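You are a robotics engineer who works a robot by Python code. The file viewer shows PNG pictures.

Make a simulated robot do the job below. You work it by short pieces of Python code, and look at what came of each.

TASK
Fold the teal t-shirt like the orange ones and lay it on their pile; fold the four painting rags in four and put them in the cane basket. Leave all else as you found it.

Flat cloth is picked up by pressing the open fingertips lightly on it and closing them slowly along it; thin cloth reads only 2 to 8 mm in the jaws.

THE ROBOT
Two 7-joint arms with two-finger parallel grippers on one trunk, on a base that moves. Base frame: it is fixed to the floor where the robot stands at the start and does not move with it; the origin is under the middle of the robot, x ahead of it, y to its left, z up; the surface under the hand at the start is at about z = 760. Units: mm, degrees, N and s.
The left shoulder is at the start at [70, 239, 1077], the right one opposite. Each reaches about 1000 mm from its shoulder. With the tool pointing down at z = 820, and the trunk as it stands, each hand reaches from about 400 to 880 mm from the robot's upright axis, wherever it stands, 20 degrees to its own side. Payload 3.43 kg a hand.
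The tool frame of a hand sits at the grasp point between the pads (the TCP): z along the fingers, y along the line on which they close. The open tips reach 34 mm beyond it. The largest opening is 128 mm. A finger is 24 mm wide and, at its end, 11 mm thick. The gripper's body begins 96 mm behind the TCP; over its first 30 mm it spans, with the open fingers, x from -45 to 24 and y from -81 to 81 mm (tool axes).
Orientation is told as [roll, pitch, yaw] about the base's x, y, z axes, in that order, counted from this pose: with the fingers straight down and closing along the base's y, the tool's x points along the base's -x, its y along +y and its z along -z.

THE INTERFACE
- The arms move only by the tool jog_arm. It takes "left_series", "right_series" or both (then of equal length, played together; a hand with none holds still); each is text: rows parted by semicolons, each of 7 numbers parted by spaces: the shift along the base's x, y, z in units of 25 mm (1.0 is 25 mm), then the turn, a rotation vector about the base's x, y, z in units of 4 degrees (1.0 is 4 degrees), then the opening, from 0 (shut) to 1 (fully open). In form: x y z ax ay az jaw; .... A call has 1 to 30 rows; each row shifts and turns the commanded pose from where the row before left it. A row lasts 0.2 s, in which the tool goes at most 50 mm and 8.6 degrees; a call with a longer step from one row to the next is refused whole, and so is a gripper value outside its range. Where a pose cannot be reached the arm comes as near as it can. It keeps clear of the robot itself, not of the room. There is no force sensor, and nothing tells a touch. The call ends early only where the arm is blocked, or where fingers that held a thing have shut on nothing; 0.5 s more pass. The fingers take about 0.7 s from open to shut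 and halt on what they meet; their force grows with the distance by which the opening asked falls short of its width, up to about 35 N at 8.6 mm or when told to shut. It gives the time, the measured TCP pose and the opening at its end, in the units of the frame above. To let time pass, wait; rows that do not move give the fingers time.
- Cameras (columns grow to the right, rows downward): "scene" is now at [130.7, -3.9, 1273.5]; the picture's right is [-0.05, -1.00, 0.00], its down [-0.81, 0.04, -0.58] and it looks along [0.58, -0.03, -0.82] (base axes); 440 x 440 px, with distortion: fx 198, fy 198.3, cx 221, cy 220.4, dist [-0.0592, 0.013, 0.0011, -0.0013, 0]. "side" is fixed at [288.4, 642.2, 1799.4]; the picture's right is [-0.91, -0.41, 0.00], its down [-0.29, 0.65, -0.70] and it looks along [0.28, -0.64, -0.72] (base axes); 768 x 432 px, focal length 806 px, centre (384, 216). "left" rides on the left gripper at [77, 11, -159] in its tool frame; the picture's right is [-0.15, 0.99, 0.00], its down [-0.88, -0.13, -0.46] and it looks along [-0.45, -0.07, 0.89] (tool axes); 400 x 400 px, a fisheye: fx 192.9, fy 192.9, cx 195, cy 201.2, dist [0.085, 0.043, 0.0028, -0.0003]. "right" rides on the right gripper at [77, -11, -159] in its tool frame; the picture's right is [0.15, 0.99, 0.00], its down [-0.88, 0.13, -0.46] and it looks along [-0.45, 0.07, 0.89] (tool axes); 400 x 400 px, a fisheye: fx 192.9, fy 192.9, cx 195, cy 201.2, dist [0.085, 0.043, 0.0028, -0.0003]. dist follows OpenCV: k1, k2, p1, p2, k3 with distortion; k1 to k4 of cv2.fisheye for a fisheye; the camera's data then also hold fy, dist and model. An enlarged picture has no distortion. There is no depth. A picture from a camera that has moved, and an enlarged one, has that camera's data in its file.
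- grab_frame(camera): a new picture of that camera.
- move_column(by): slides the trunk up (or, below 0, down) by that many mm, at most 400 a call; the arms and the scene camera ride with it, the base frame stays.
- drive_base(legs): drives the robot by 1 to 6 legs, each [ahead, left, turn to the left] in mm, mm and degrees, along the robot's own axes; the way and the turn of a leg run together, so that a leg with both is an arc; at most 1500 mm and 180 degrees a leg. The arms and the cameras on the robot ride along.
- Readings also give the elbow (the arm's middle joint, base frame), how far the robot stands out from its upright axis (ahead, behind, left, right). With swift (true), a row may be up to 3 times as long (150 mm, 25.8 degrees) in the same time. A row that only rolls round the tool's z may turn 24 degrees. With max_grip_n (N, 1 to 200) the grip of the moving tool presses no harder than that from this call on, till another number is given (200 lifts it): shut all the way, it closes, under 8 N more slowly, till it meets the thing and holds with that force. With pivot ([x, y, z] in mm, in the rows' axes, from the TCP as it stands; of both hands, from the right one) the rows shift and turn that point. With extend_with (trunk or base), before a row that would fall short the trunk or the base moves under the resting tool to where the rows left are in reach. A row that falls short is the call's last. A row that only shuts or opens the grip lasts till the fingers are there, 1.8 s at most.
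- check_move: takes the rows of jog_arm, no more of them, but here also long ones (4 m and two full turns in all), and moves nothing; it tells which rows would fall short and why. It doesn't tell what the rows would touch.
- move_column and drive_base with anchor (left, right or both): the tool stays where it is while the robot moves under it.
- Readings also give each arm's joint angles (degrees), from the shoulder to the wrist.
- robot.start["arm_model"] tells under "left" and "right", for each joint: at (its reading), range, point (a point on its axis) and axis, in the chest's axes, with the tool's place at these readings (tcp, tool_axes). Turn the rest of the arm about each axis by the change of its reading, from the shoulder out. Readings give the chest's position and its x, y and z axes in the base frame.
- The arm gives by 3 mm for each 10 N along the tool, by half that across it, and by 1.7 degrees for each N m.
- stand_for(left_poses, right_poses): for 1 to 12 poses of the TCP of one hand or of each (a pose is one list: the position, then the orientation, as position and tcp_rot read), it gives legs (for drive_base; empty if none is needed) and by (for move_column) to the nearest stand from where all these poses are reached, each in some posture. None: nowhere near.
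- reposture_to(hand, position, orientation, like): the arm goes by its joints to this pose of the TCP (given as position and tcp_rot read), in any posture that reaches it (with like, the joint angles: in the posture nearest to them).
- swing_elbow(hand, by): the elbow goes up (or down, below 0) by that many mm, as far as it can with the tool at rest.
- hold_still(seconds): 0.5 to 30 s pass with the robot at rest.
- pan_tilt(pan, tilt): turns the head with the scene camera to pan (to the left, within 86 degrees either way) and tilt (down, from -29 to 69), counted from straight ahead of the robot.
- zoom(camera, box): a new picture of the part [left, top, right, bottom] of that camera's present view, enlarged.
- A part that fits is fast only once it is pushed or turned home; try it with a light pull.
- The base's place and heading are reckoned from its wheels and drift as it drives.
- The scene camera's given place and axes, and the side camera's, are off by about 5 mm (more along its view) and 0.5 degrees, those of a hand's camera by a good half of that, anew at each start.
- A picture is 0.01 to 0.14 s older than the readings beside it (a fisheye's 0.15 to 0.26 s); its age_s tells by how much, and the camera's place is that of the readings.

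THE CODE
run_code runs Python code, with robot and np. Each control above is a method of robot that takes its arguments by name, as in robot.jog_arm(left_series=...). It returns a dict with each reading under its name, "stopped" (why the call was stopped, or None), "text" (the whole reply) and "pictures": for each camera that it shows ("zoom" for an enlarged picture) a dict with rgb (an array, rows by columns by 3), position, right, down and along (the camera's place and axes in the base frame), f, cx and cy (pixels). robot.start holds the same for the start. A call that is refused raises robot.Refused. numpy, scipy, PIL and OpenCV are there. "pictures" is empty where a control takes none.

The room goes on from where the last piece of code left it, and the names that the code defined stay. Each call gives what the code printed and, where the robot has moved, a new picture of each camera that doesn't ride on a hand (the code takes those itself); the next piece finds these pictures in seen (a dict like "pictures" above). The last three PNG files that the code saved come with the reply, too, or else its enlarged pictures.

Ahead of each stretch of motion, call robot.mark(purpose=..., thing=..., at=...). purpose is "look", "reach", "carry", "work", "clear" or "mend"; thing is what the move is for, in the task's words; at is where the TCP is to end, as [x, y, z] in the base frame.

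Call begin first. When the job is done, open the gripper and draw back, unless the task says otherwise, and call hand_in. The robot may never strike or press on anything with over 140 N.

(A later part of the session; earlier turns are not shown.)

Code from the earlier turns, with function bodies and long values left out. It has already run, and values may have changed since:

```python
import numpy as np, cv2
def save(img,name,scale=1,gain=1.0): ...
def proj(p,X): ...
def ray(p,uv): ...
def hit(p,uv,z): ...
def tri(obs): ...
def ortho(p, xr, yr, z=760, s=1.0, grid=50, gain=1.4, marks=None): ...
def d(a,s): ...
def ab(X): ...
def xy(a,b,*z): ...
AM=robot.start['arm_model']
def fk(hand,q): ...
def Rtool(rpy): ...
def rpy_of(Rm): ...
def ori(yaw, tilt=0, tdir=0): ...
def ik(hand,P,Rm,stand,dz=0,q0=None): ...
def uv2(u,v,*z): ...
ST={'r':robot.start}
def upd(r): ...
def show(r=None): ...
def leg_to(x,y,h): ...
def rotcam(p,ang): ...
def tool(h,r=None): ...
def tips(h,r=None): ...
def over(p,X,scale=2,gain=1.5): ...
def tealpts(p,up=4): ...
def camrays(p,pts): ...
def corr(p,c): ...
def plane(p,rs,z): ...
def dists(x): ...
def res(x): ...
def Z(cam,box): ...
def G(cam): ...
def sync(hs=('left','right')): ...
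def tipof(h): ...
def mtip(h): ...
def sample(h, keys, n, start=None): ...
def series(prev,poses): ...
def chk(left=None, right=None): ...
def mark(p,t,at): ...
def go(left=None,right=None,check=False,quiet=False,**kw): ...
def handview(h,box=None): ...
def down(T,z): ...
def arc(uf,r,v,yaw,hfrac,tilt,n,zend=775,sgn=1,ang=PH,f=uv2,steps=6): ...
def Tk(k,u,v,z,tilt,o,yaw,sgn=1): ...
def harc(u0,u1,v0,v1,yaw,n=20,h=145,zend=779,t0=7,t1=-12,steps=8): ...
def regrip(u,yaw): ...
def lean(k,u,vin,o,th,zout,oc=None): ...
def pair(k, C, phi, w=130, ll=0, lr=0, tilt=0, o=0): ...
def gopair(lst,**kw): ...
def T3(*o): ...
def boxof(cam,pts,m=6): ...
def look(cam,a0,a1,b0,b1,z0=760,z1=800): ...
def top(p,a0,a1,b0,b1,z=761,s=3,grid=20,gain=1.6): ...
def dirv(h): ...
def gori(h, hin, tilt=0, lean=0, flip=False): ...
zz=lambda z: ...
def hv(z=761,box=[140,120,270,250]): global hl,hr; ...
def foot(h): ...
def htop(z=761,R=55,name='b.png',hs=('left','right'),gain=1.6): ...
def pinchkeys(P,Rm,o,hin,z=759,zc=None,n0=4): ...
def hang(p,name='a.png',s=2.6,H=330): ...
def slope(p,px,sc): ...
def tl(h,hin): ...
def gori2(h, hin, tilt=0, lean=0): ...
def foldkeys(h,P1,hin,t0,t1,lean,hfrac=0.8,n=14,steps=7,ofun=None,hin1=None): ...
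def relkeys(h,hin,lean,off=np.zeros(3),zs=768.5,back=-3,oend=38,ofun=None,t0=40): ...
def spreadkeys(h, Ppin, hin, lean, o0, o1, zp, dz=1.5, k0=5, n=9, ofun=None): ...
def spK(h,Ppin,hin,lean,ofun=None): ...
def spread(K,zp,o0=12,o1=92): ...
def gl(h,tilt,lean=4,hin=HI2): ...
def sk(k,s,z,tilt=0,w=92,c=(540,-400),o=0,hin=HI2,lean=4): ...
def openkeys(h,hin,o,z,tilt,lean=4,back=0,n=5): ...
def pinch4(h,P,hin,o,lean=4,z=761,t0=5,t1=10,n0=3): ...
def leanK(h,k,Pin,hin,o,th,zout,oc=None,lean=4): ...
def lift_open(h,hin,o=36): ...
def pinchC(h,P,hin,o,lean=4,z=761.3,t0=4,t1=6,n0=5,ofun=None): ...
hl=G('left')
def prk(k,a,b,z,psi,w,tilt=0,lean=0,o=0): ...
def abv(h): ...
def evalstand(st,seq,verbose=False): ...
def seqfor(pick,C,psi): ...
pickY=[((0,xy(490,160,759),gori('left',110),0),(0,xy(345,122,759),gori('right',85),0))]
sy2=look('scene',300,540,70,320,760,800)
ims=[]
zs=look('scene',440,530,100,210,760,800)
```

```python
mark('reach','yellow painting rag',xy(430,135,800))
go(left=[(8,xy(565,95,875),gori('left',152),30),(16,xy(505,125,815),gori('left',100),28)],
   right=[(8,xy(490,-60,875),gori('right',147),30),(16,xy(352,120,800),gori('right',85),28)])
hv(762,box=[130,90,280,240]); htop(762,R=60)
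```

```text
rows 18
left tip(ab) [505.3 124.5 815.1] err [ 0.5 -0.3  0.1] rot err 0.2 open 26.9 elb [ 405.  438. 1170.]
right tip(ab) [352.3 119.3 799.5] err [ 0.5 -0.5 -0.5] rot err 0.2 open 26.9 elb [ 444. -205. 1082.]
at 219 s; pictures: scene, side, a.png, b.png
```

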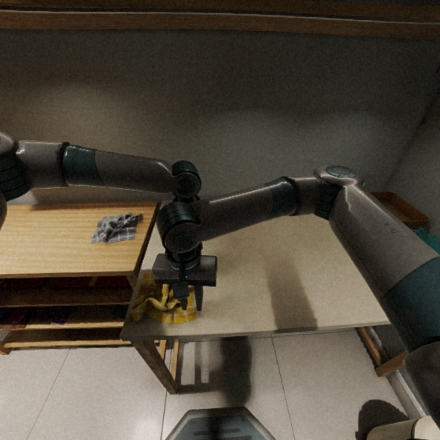

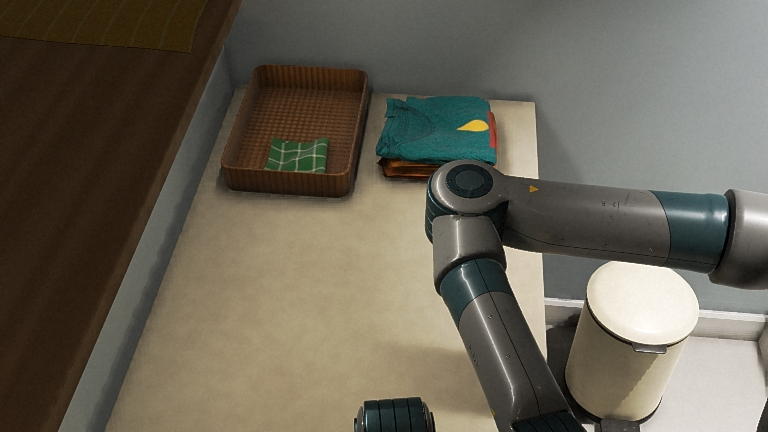

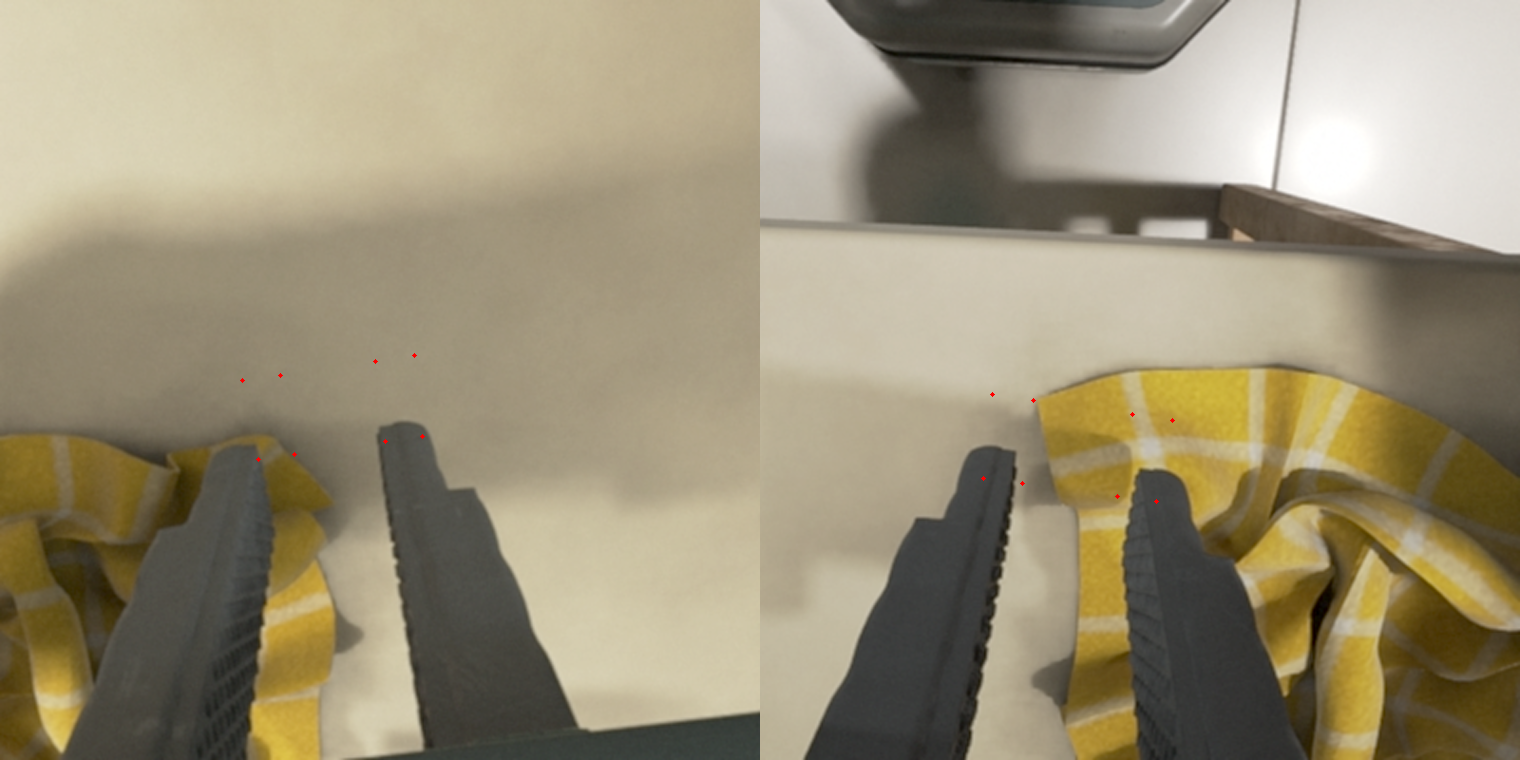

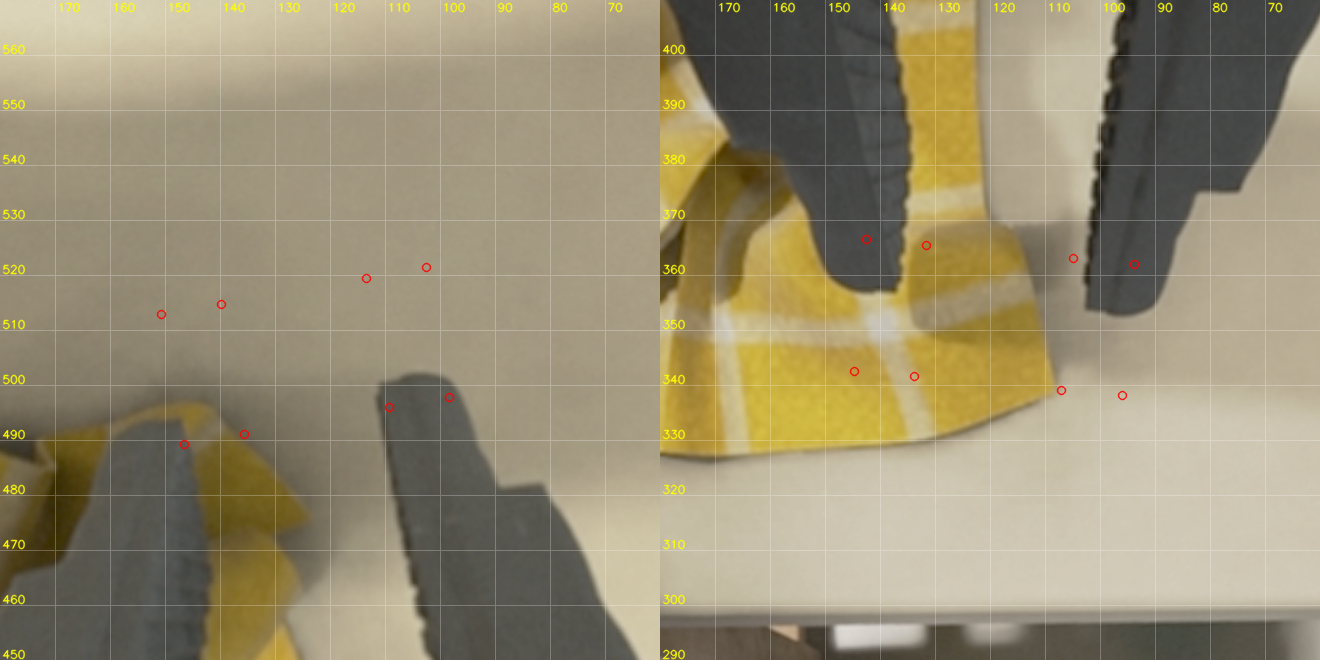

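```python
zl=look('left',455,510,110,185,760,790); save(zl['rgb'],'a.png',scale=2,gain=1.5)
save(zs['rgb'],'b.png',scale=2,gain=1.9)
zr2=look('right',325,385,100,175,760,775); save(zr2['rgb'],'c.png',scale=2,gain=1.3)
```

```text
at 219 s; pictures: a.png, b.png, c.png
```

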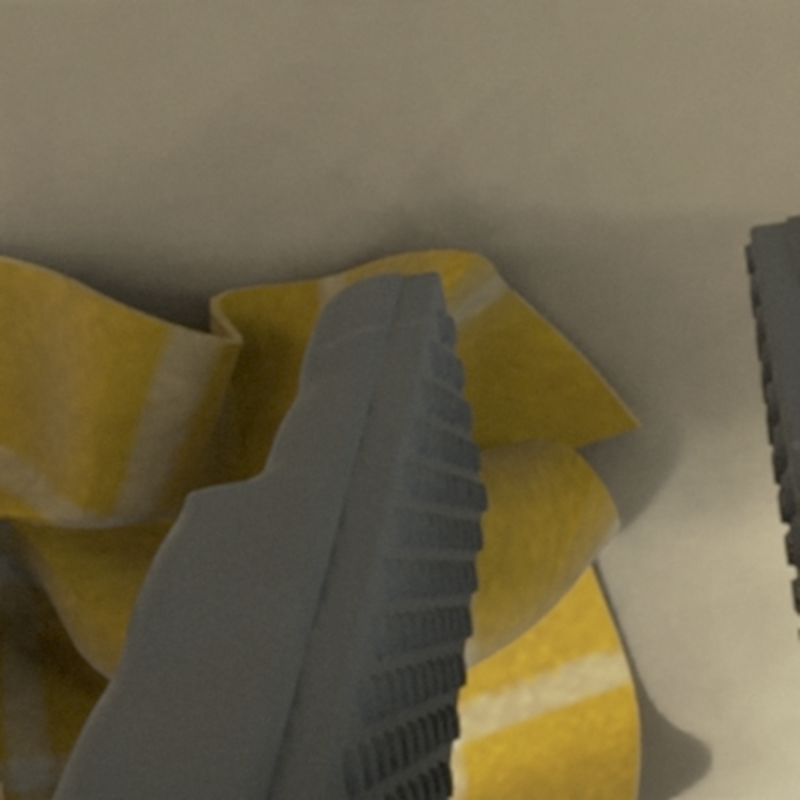

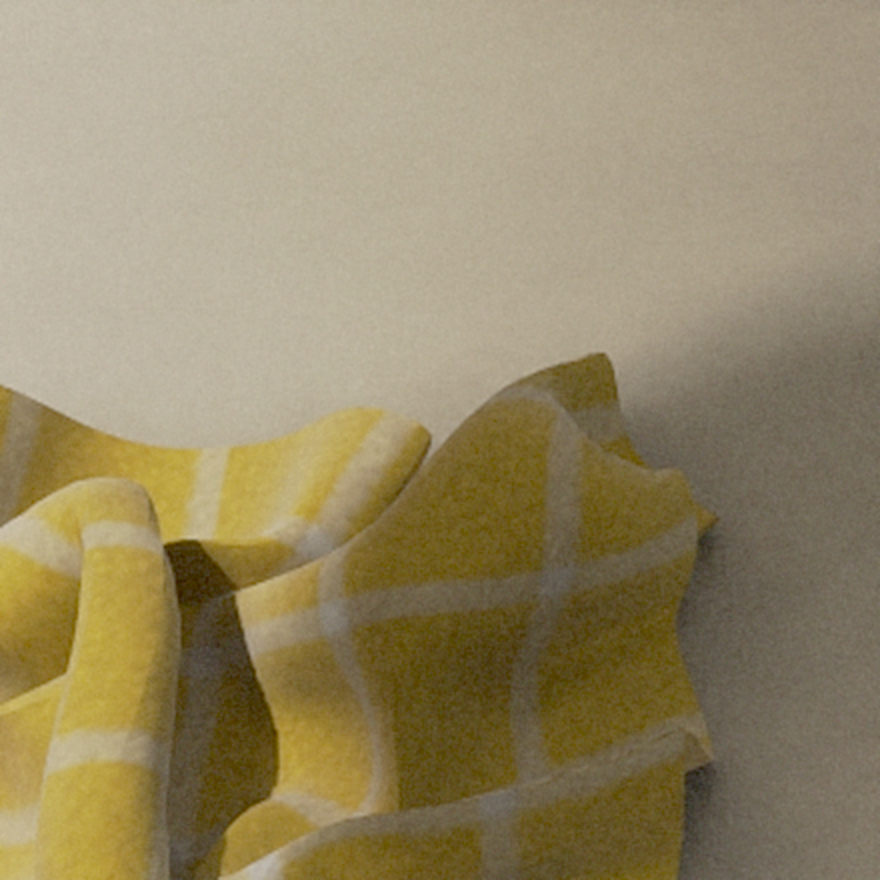

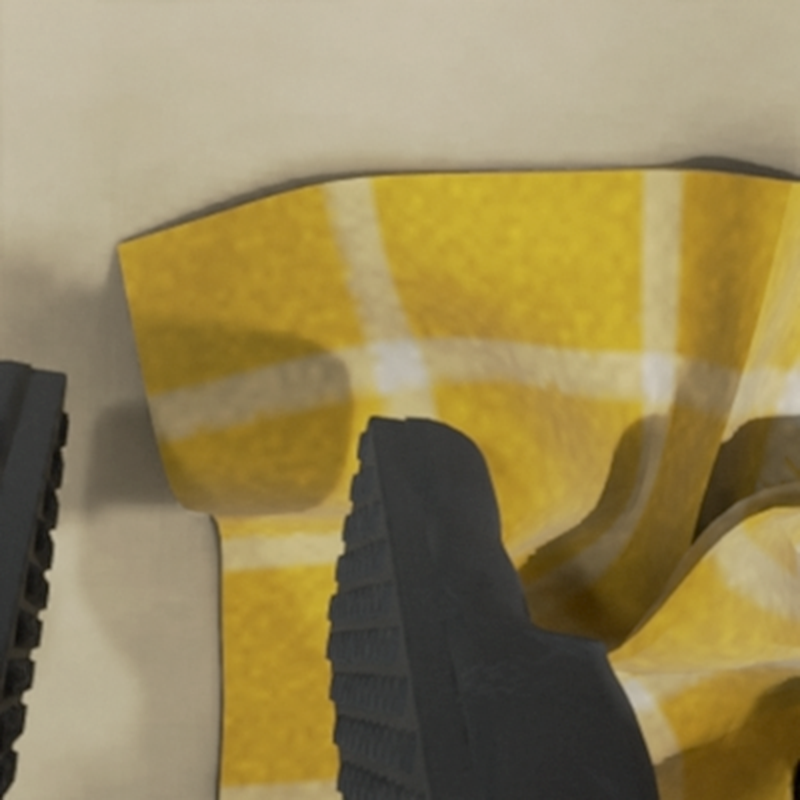

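```python
print('corner',T3((zl,(641,426),2),(zs,(719,519),2)))
print('stripe end',T3((zl,(503,283),2),(zs,(620,418),2)))
print('peak',T3((zl,(478,253),2),(zs,(603,352),2)))
print('2nd stripe',T3((zl,(330,279),2),(zs,(515,385),2)))
print('overhang',T3((zl,(577,447),2),(zs,(685,472),2)))
print('overhang stripe',T3((zl,(612,515),2),(zs,(697,530),2)))
print('valley',T3((zl,(240,340),2),(zs,(428,435),2)))
print('near corner',T3((zr2,(119,246),2),(sy2,(756,633),2)))
print('near wave',T3((zr2,(183,505),2),(sy2,(737,548),2)))
print('near stripe',T3((zr2,(350,180),2),(sy2,(680,662),2)))
print('cross',T3((zr2,(398,365),2),(sy2,(663,592),2)))
```

```text
corner (array([477.8, 121.3, 767.1]), array([1.7, 1.7]))
stripe end (array([495.8, 137.7, 769.9]), array([1.3, 1.3]))
peak (array([502.2, 140.1, 778.6]), array([1.3, 1.3]))
2nd stripe (array([498.1, 155.1, 776.3]), array([2.4, 2.4]))
overhang (array([479.5, 127.3, 777. ]), array([3., 3.]))
overhang stripe (array([470.1, 124. , 775. ]), array([2.1, 2.1]))
valley (array([490. , 166.8, 774.7]), array([1.1, 1.1]))
near corner (array([339.7, 108.3, 759.5]), array([0.1, 0.1]))
near wave (array([369.9, 116.7, 759. ]), array([0.2, 0.2]))
near stripe (array([331.1, 133. , 759.3]), array([0.1, 0.1]))
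cross (array([345. , 137.9, 779.2]), array([0.1, 0.1]))
at 219 s; pictures: none, as the robot has not moved
```

```python
P=xy(347.6,130.5)
mark('reach','yellow painting rag',xy(347.6,130.5,759))
Rm=gori('right',105)
r=go(right=[(2,xy(348,129,780),Rm,28)]+pinchkeys(P,Rm,28,105,z=758.7,n0=5))
print(r['right_opening'])
if r['right_opening']>1.2:
    mark('work','yellow painting rag',xy(305,55,810))
    go(right=[(3,xy(338,125,782),None,0),(10,xy(305,55,810),gori('right',113),0)])
hv(762,box=[120,110,290,280]); htop(762,R=70)
s_=look('scene',280,540,20,320,760,800); save(top(s_,280,550,20,320,z=762,s=2.6,gain=1.7),'c.png')
```

```text
rows 21
right tip(ab) [345.6 138.6 761.3] err [ 1.6 -2.1  2.6] rot err 0.3 open 7.0 elb [ 444. -182. 1055.]
7.0
right tip(ab) [305.5  54.1 809.5] err [ 0.8 -0.7 -0.5] rot err 0.3 open 1.9 elb [ 438. -254. 1091.]
at 235 s; pictures: scene, side, a.png, b.png, c.png
```

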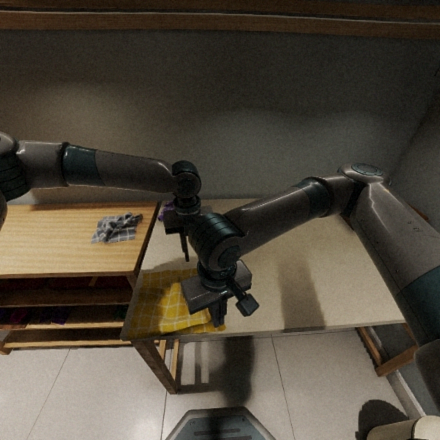

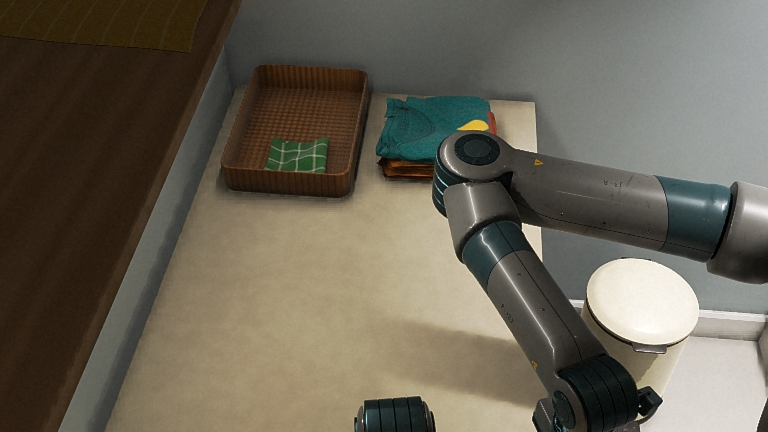

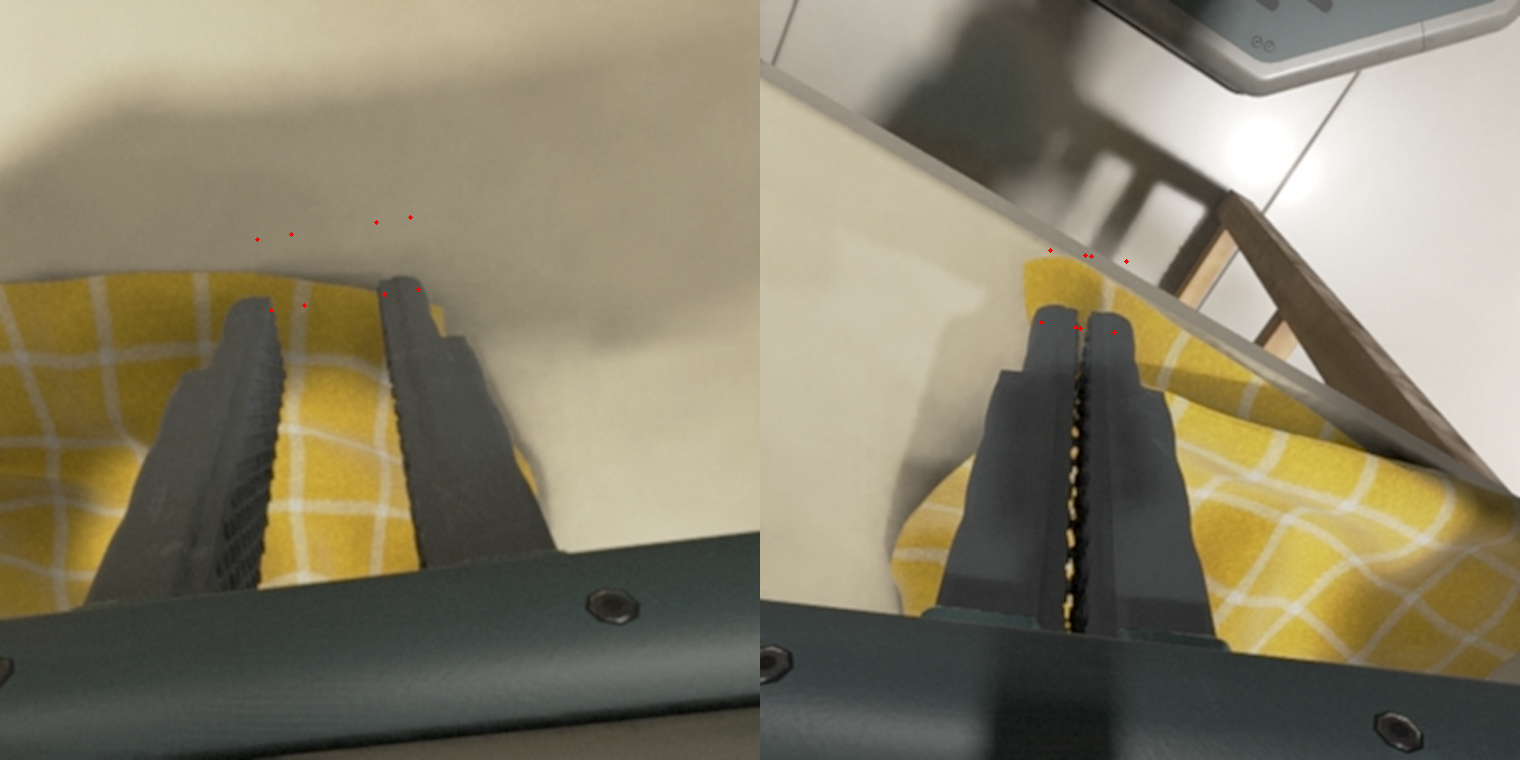

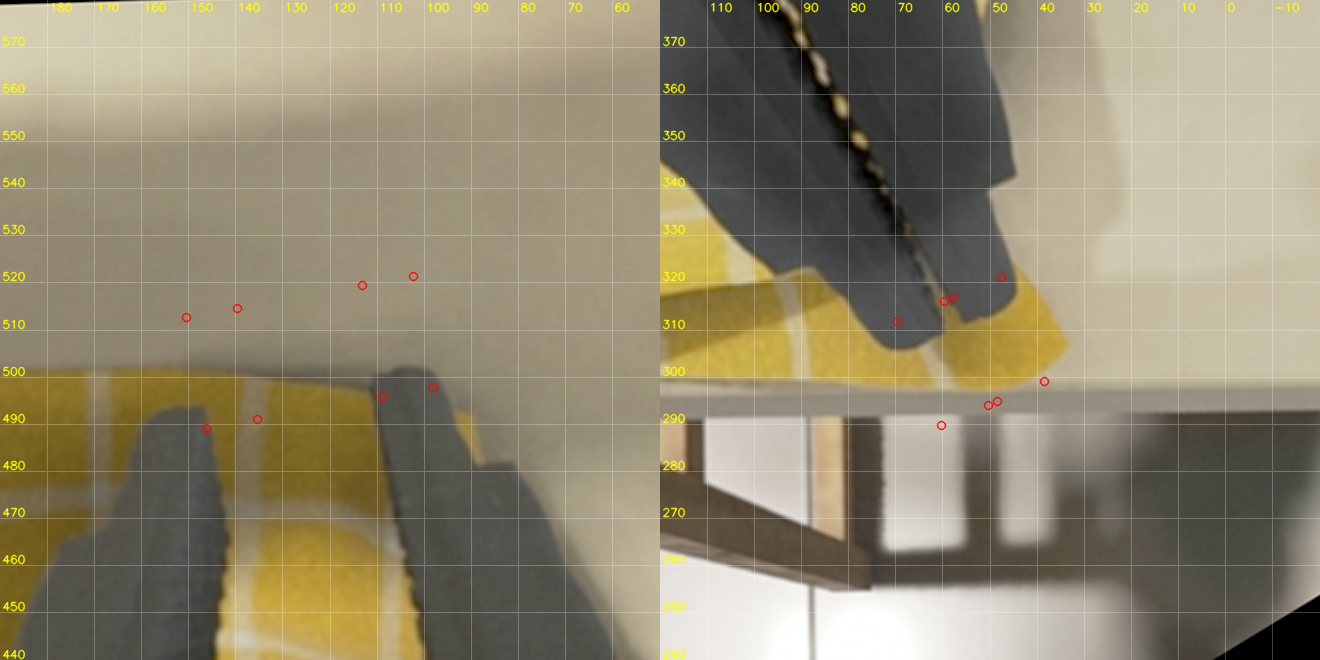

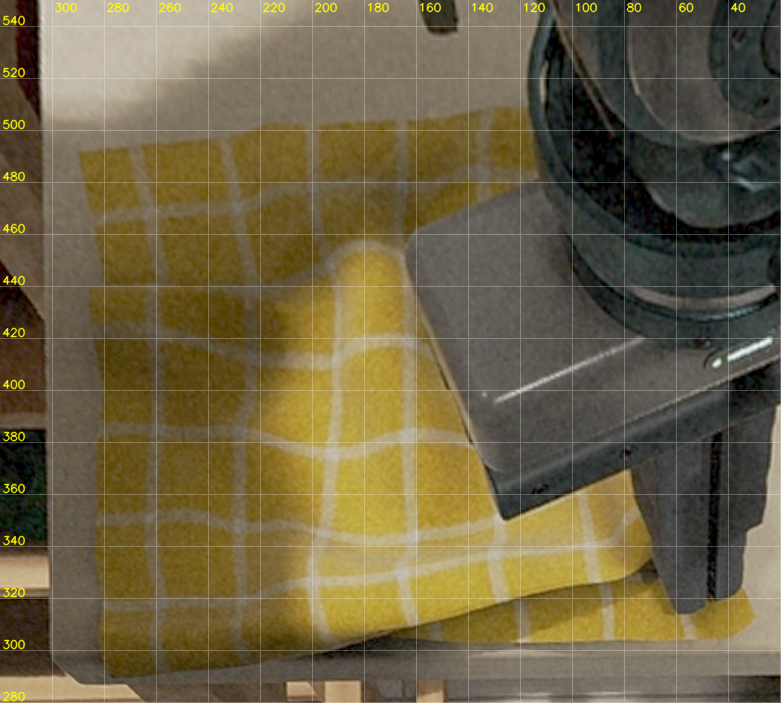

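```python
gl=G('left'); gr=G('right')
save(np.hstack([gl['rgb'],gr['rgb']]),'a.png',scale=2,gain=1.3)
s_=look('scene',240,540,-20,320,720,830); save(s_['rgb'],'b.png',scale=2,gain=1.7)
zl=look('left',400,520,30,190,760,790); save(zl['rgb'],'c.png',scale=2,gain=1.5)
r=upd(robot.hold_still(seconds=0.5)) if False else None
show()
```

```text
left [440.8, 276.7, 849.2] [0.0, -0.1, -151.5] open 26.9 q [104.5, 22.3, -107.8, 105.1, 100.1, -74.9, -91.2] elb(ab) [ 405.  438. 1170.]
right [273.1, 147.5, 843.5] [-0.2, 0.2, 41.1] open 1.9 q [92.0, 15.1, -91.1, 133.9, 91.0, -88.6, 96.6] elb(ab) [ 438. -254. 1091.]
base [-73.2, 39.9, 18.9] t 235.5 chest [-69.0, 40.0, 1076.6]
at 235 s; pictures: a.png, b.png, c.png
```

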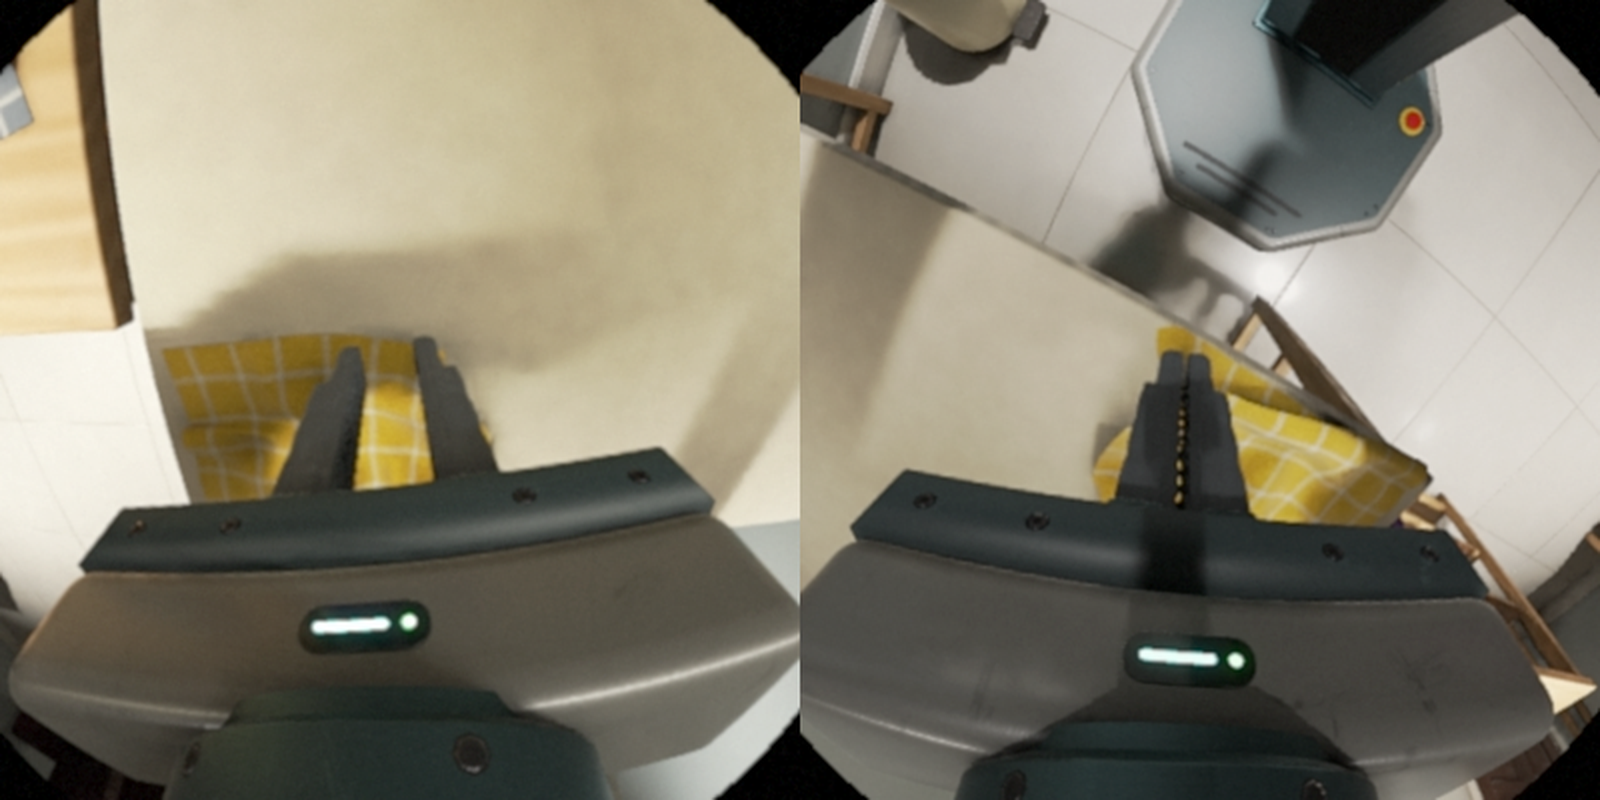

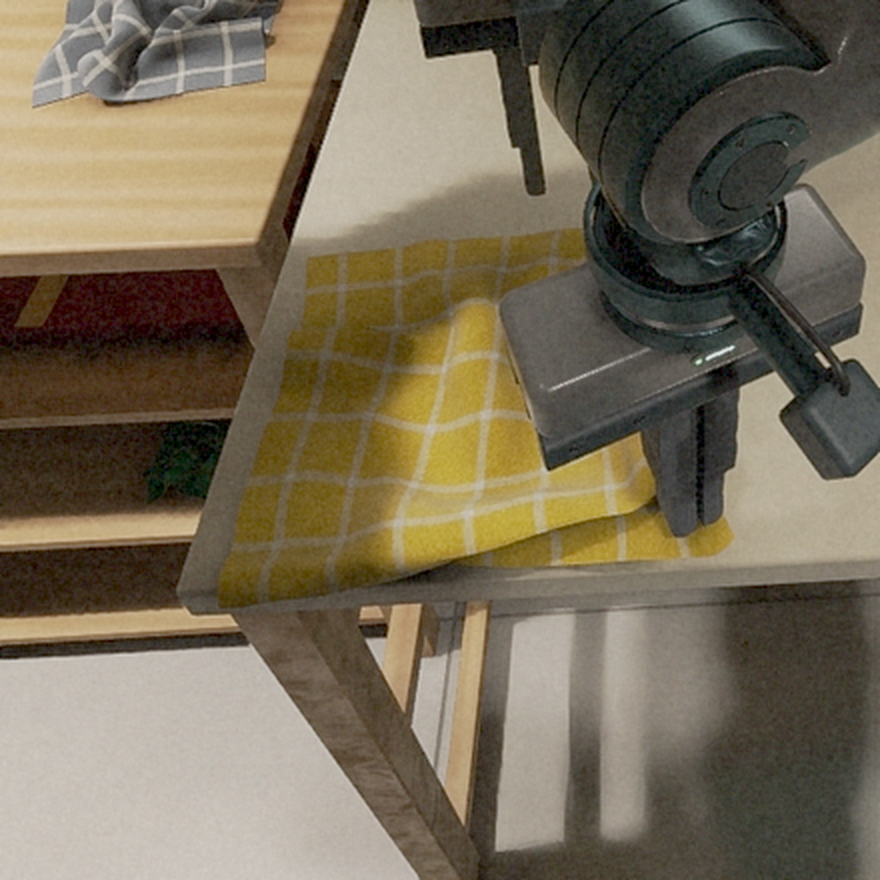

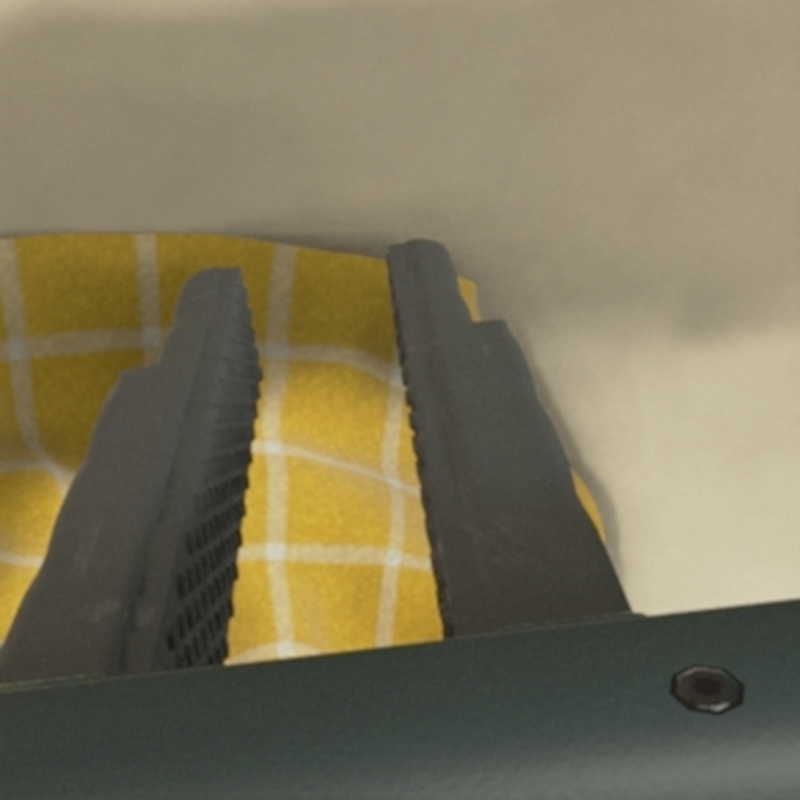

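```python
mark('mend','yellow painting rag',xy(484,172,790))
go(left=[(6,xy(484,172,792),gori('left',92),None)])
zl=look('left',400,530,20,200,760,790); save(zl['rgb'],'c.png',scale=2,gain=1.5)
hv(762,box=[130,100,320,290]); save(top(hl,380,540,20,220,z=762,s=4,grid=10),'b.png')
show()
```

```text
left tip(ab) [484.2 171.6 791.9] err [ 0.3 -0.3 -0.1] rot err 0.4 open 26.9 elb [ 389.  484. 1157.]
left [405.9, 315.2, 825.9] [0.3, -0.2, -159.6] open 26.9 q [103.6, 28.9, -109.9, 111.9, 96.5, -73.2, -98.6] elb(ab) [ 389.  484. 1157.]
right [273.0, 147.9, 843.6] [-0.2, 0.2, 41.1] open 1.9 q [92.1, 15.1, -90.9, 133.8, 91.2, -88.6, 96.5] elb(ab) [ 438. -254. 1090.]
base [-73.2, 39.9, 18.9] t 237.1 chest [-69.2, 40.5, 1075.4]
at 237 s; pictures: scene, side, c.png, a.png, b.png
```

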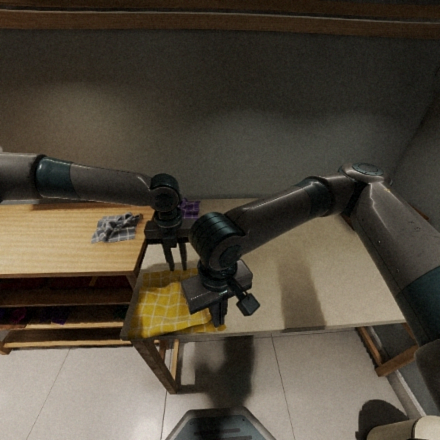

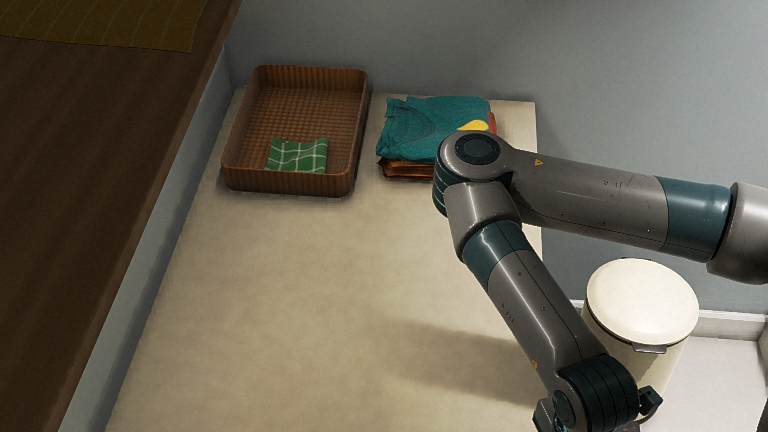

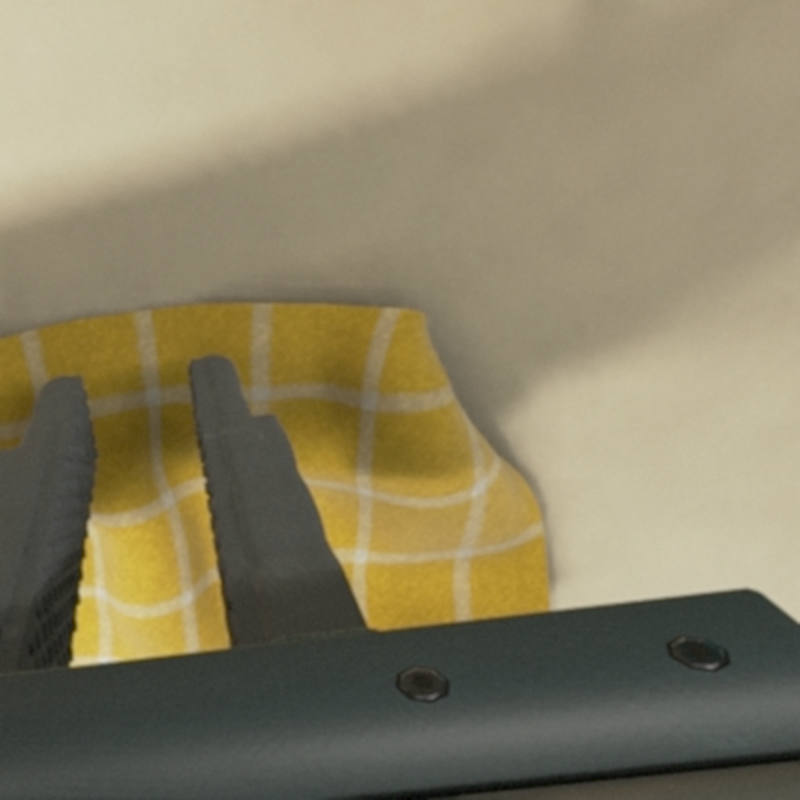

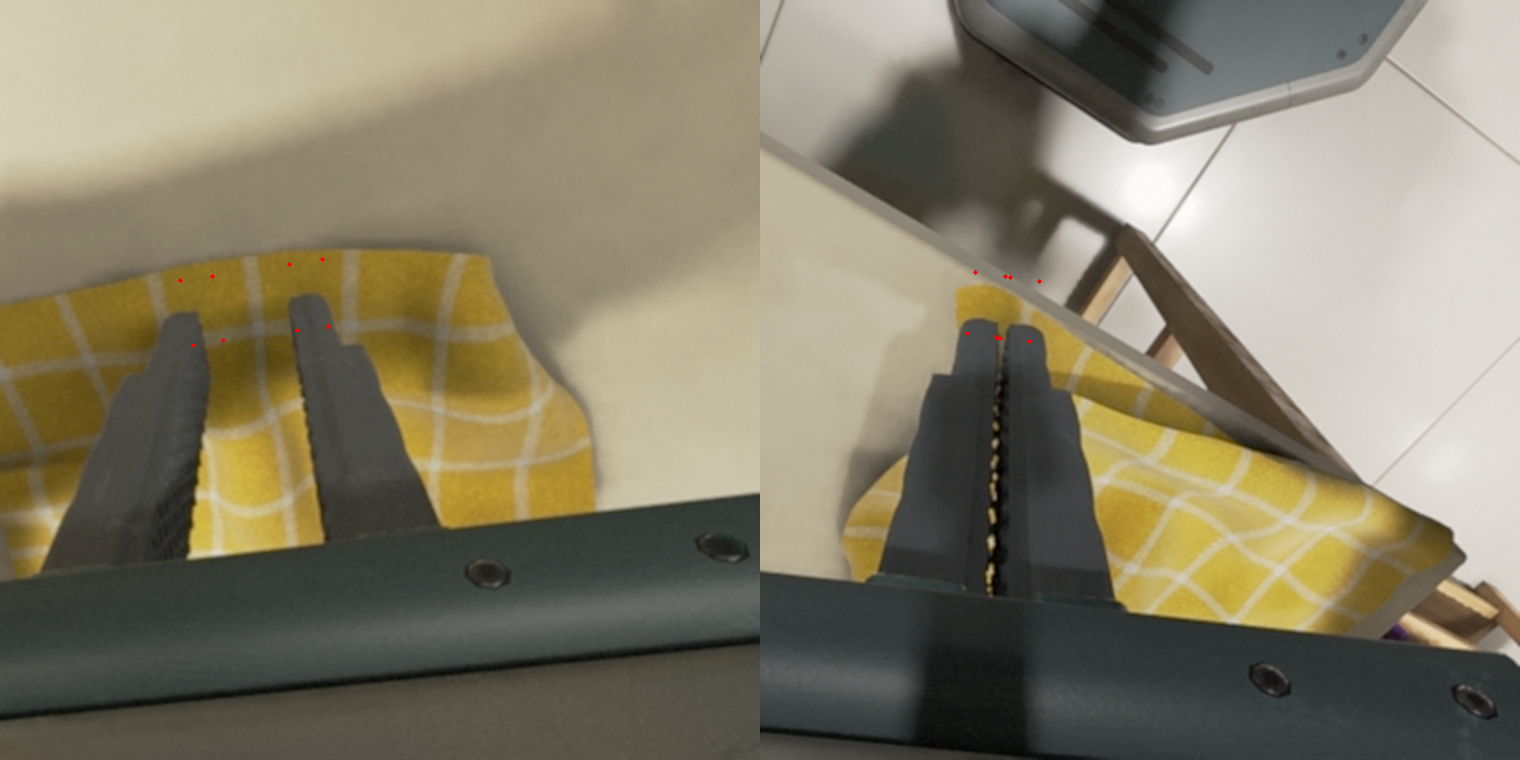

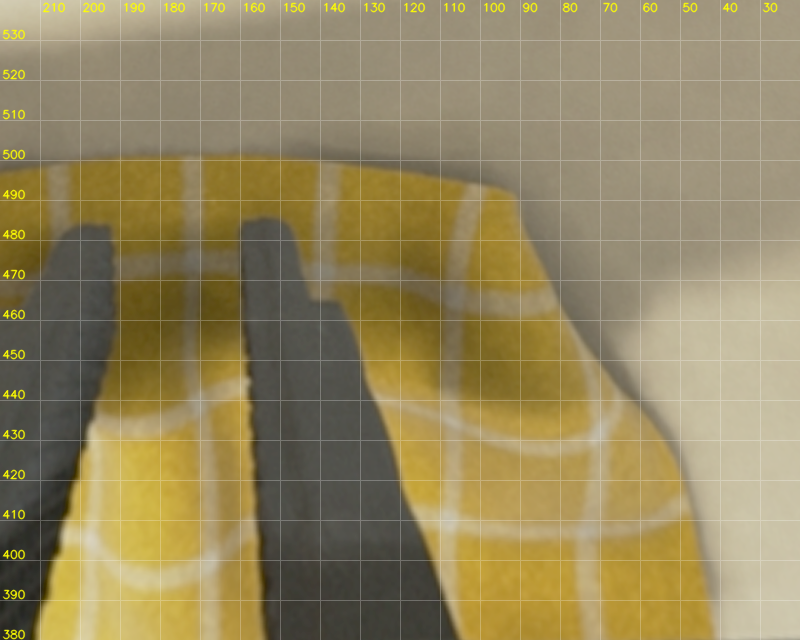

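```python
sn=look('scene',285,360,15,170,760,810); save(sn['rgb'],'a.png',scale=2,gain=1.8)
rn=look('right',285,360,15,170,760,810); save(rn['rgb'],'b.png',scale=2,gain=1.3)
print(ab(np.array(rn['position'])), ab(np.array(sn['position'])))
print(proj(sn,np.array([mtip('right')]))*2, proj(rn,np.array([mtip('right')]))*2)
print(ST['r']['text'])
```

```text
[238.6  15.4 999.3] [  89.3   57.5 1293.6]
[[651.6 458.3]] [[301.6 325.9]]
t: 237.1
left_position: [405.9, 315.2, 825.9]
left_tcp_rot: [0.3, -0.2, -159.6]
left_opening: 26.9
left_joint angles: [103.6, 28.9, -109.9, 111.9, 96.5, -73.2, -98.6]
left_elbow: [217.0, 582.0, 1157.0]
right_position: [273.0, 147.9, 843.6]
right_tcp_rot: [-0.2, 0.2, 41.1]
right_opening: 1.9
right_joint angles: [92.1, 15.1, -90.9, 133.8, 91.2, -88.6, 96.5]
right_elbow: [496.0, -104.0, 1090.0]
left joints allow a turn about the tool's z of: [70.0, -280.0]
trunk travel left (down, up): [-556.0, 384.0]
robot x, y, heading: [-73.2, 39.9, 18.9]
stands out: [640.0, 300.0, 500.0, 390.0]
chest position: [-69.2, 40.5, 1075.4]
chest axes: [[0.9456, 0.3254, -0.0042], [-0.3254, 0.9456, -0.0006], [0.0038, 0.002, 1.0]]
head pan, tilt: [-2.8, 38.1]
at 237 s; pictures: a.png, b.png
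```

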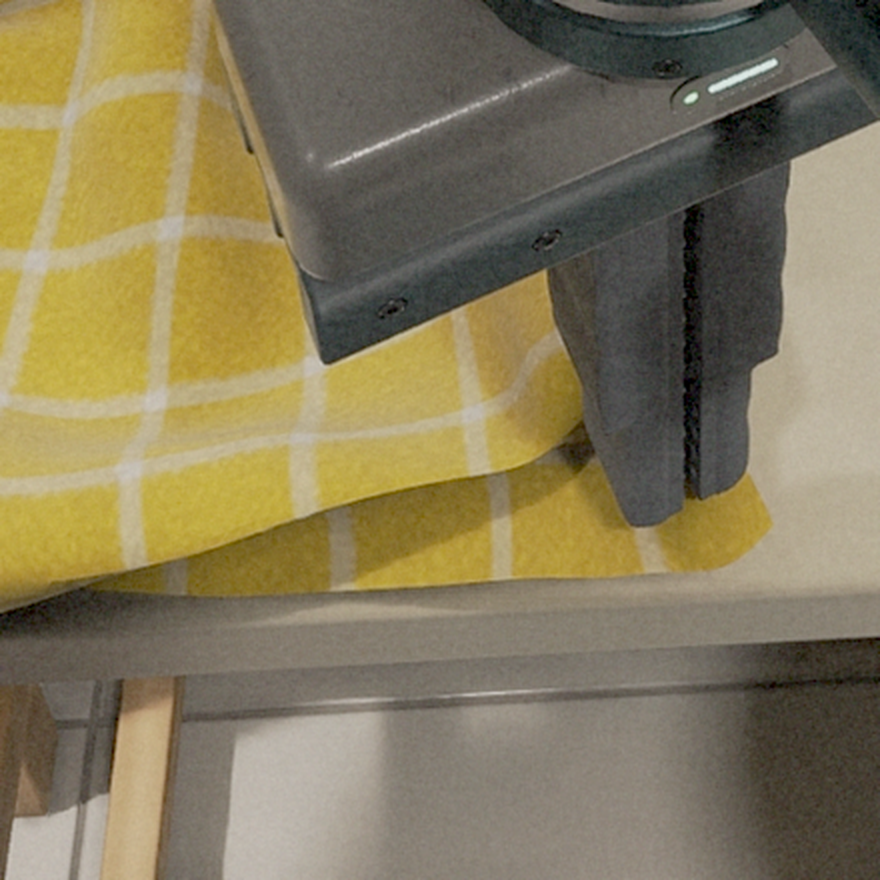

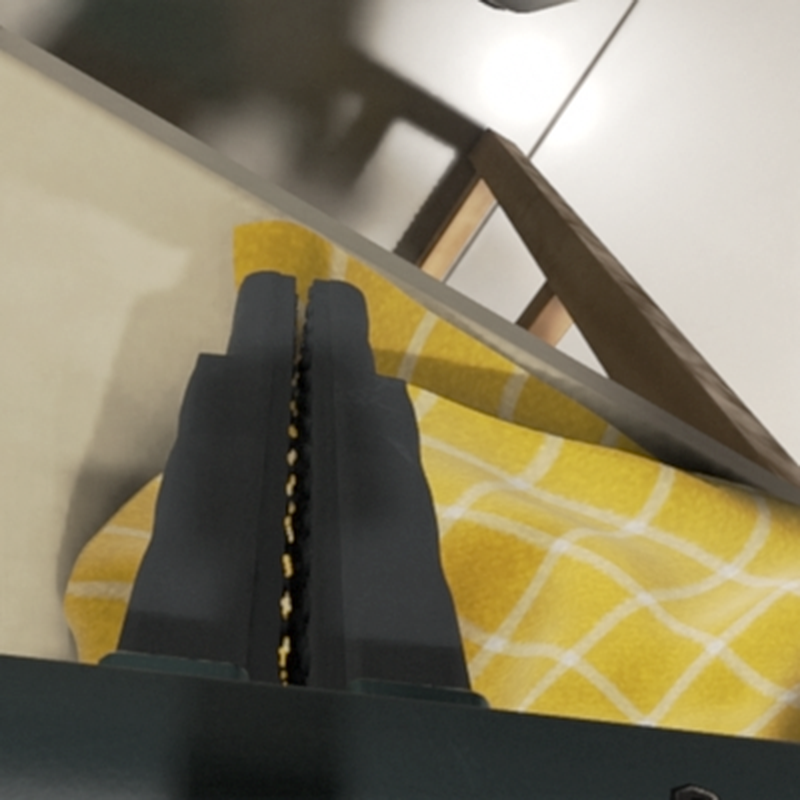

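```python
print('corner',T3((rn,(234,226),2),(sn,(773,523),2)))
print('s1',T3((rn,(341,249),2),(sn,(657,570),2)))
print('s2',T3((rn,(428,315),2),(sn,(501,579),2)))
print('s3',T3((rn,(522,372),2),(sn,(342,588),2)))
print('s4',T3((rn,(612,427),2),(sn,(175,592),2)))
print('ridge s3',T3((rn,(553,437),2),(sn,(305,516),2)))
print('cross s3',T3((rn,(523,483),2),(sn,(301,438),2)))
print('cross s4',T3((rn,(640,527),2),(sn,(129,468),2)))
```

```text
corner (array([295. ,  31.9, 805.4]), array([0.4, 0.4]))
s1 (array([289.1,  54.2, 800.8]), array([0.3, 0.3]))
s2 (array([297.5,  85. , 779.5]), array([0.5, 0.5]))
s3 (array([300.1, 117.1, 771.6]), array([0.5, 0.5]))
s4 (array([303. , 151.5, 764.6]), array([0.1, 0.1]))
ridge s3 (array([303.2, 122.3, 796.9]), array([0.4, 0.4]))
cross s3 (array([317.8, 124.4, 796.4]), array([0.2, 0.2]))
cross s4 (array([313.6, 158. , 795.3]), array([0.3, 0.3]))
at 237 s; pictures: none, as the robot has not moved
```

```python
mark('mend','yellow painting rag',xy(472,228,760))
go(left=[(4,xy(484,170,759.6),None,None),(5,xy(483.5,172,759.4),None,None),(13,xy(472,228,759.4),gori('left',98),None)])
zl=look('left',400,530,40,260,760,790); save(zl['rgb'],'c.png',scale=2,gain=1.5)
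hl=G('left'); save(top(zl,390,540,30,250,z=762,s=4,grid=10),'b.png')
```

```text
left tip(ab) [472.9 225.  761.6] err [ 1.8 -2.6  2.2] rot err 0.6 open 26.5 elb [ 366.  532. 1139.]
at 240 s; pictures: scene, side, c.png, b.png
```

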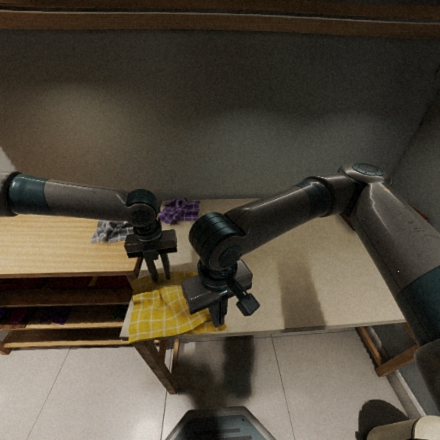

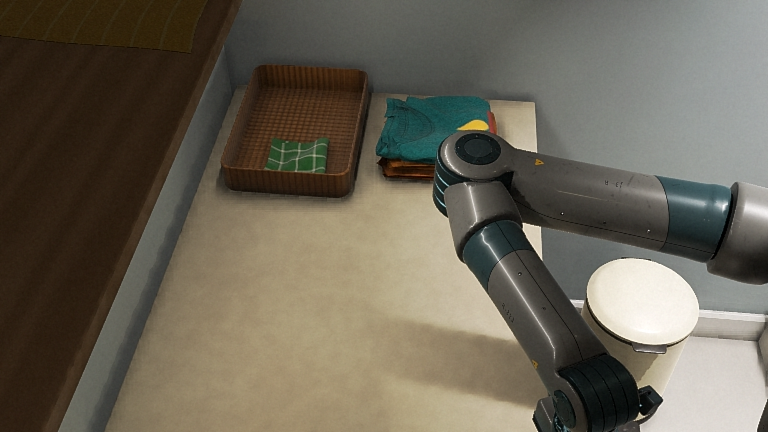

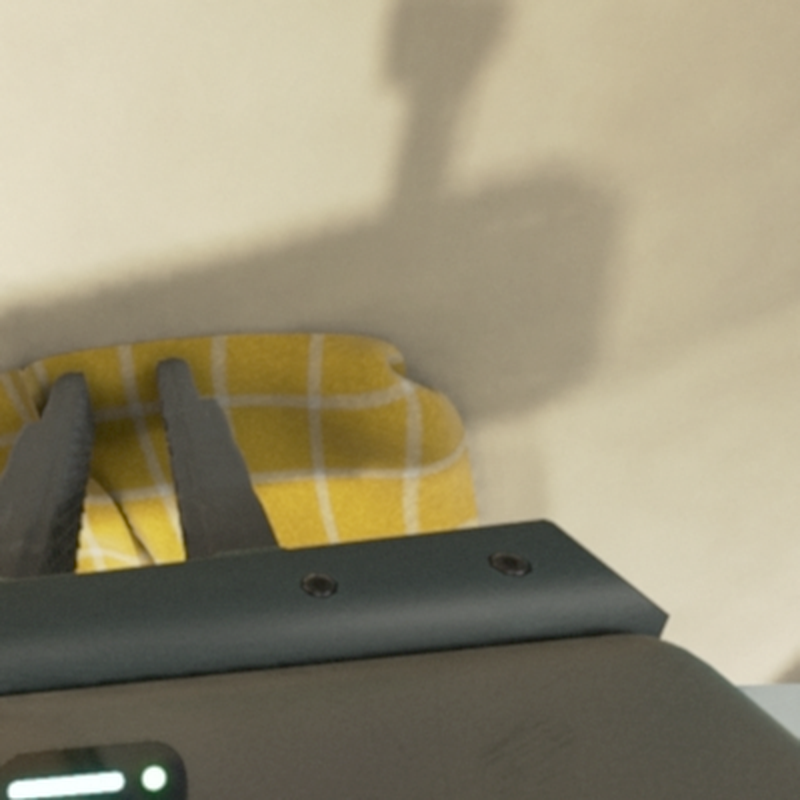

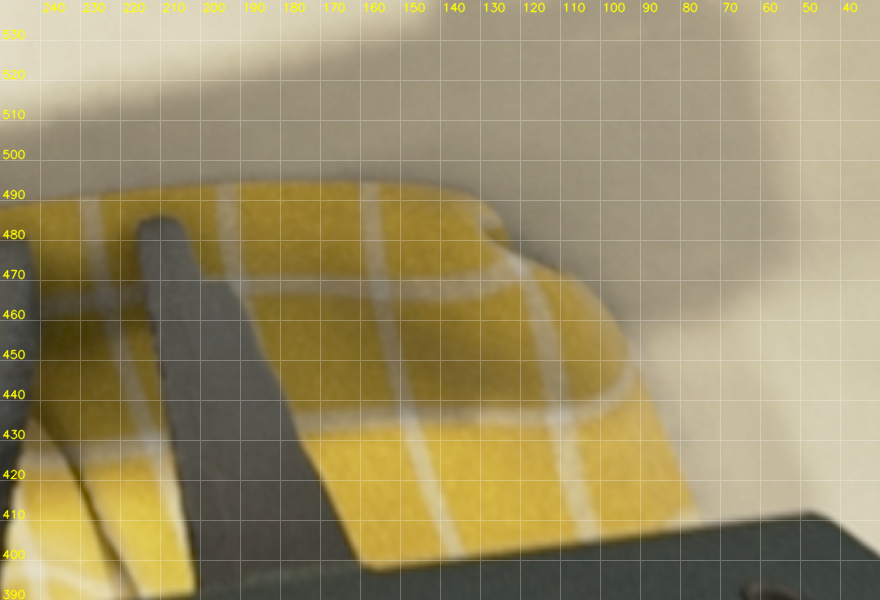

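```python
go(left=[(6,xy(462,262,759.4),gori('left',102),None)])
zl=look('left',420,510,90,200,760,790); save(zl['rgb'],'c.png',scale=2,gain=1.5)
hl=G('left'); save(top(hl,390,540,70,290,z=762,s=4,grid=10),'b.png')
s_=look('scene',240,540,20,340,720,830); save(s_['rgb'],'a.png',scale=2,gain=1.7)
```

```text
left tip(ab) [462.7 258.6 761.7] err [ 1.8 -3.   2.3] rot err 0.3 open 26.6 elb [ 345.  560. 1141.]
at 242 s; pictures: scene, side, c.png, b.png, a.png
```

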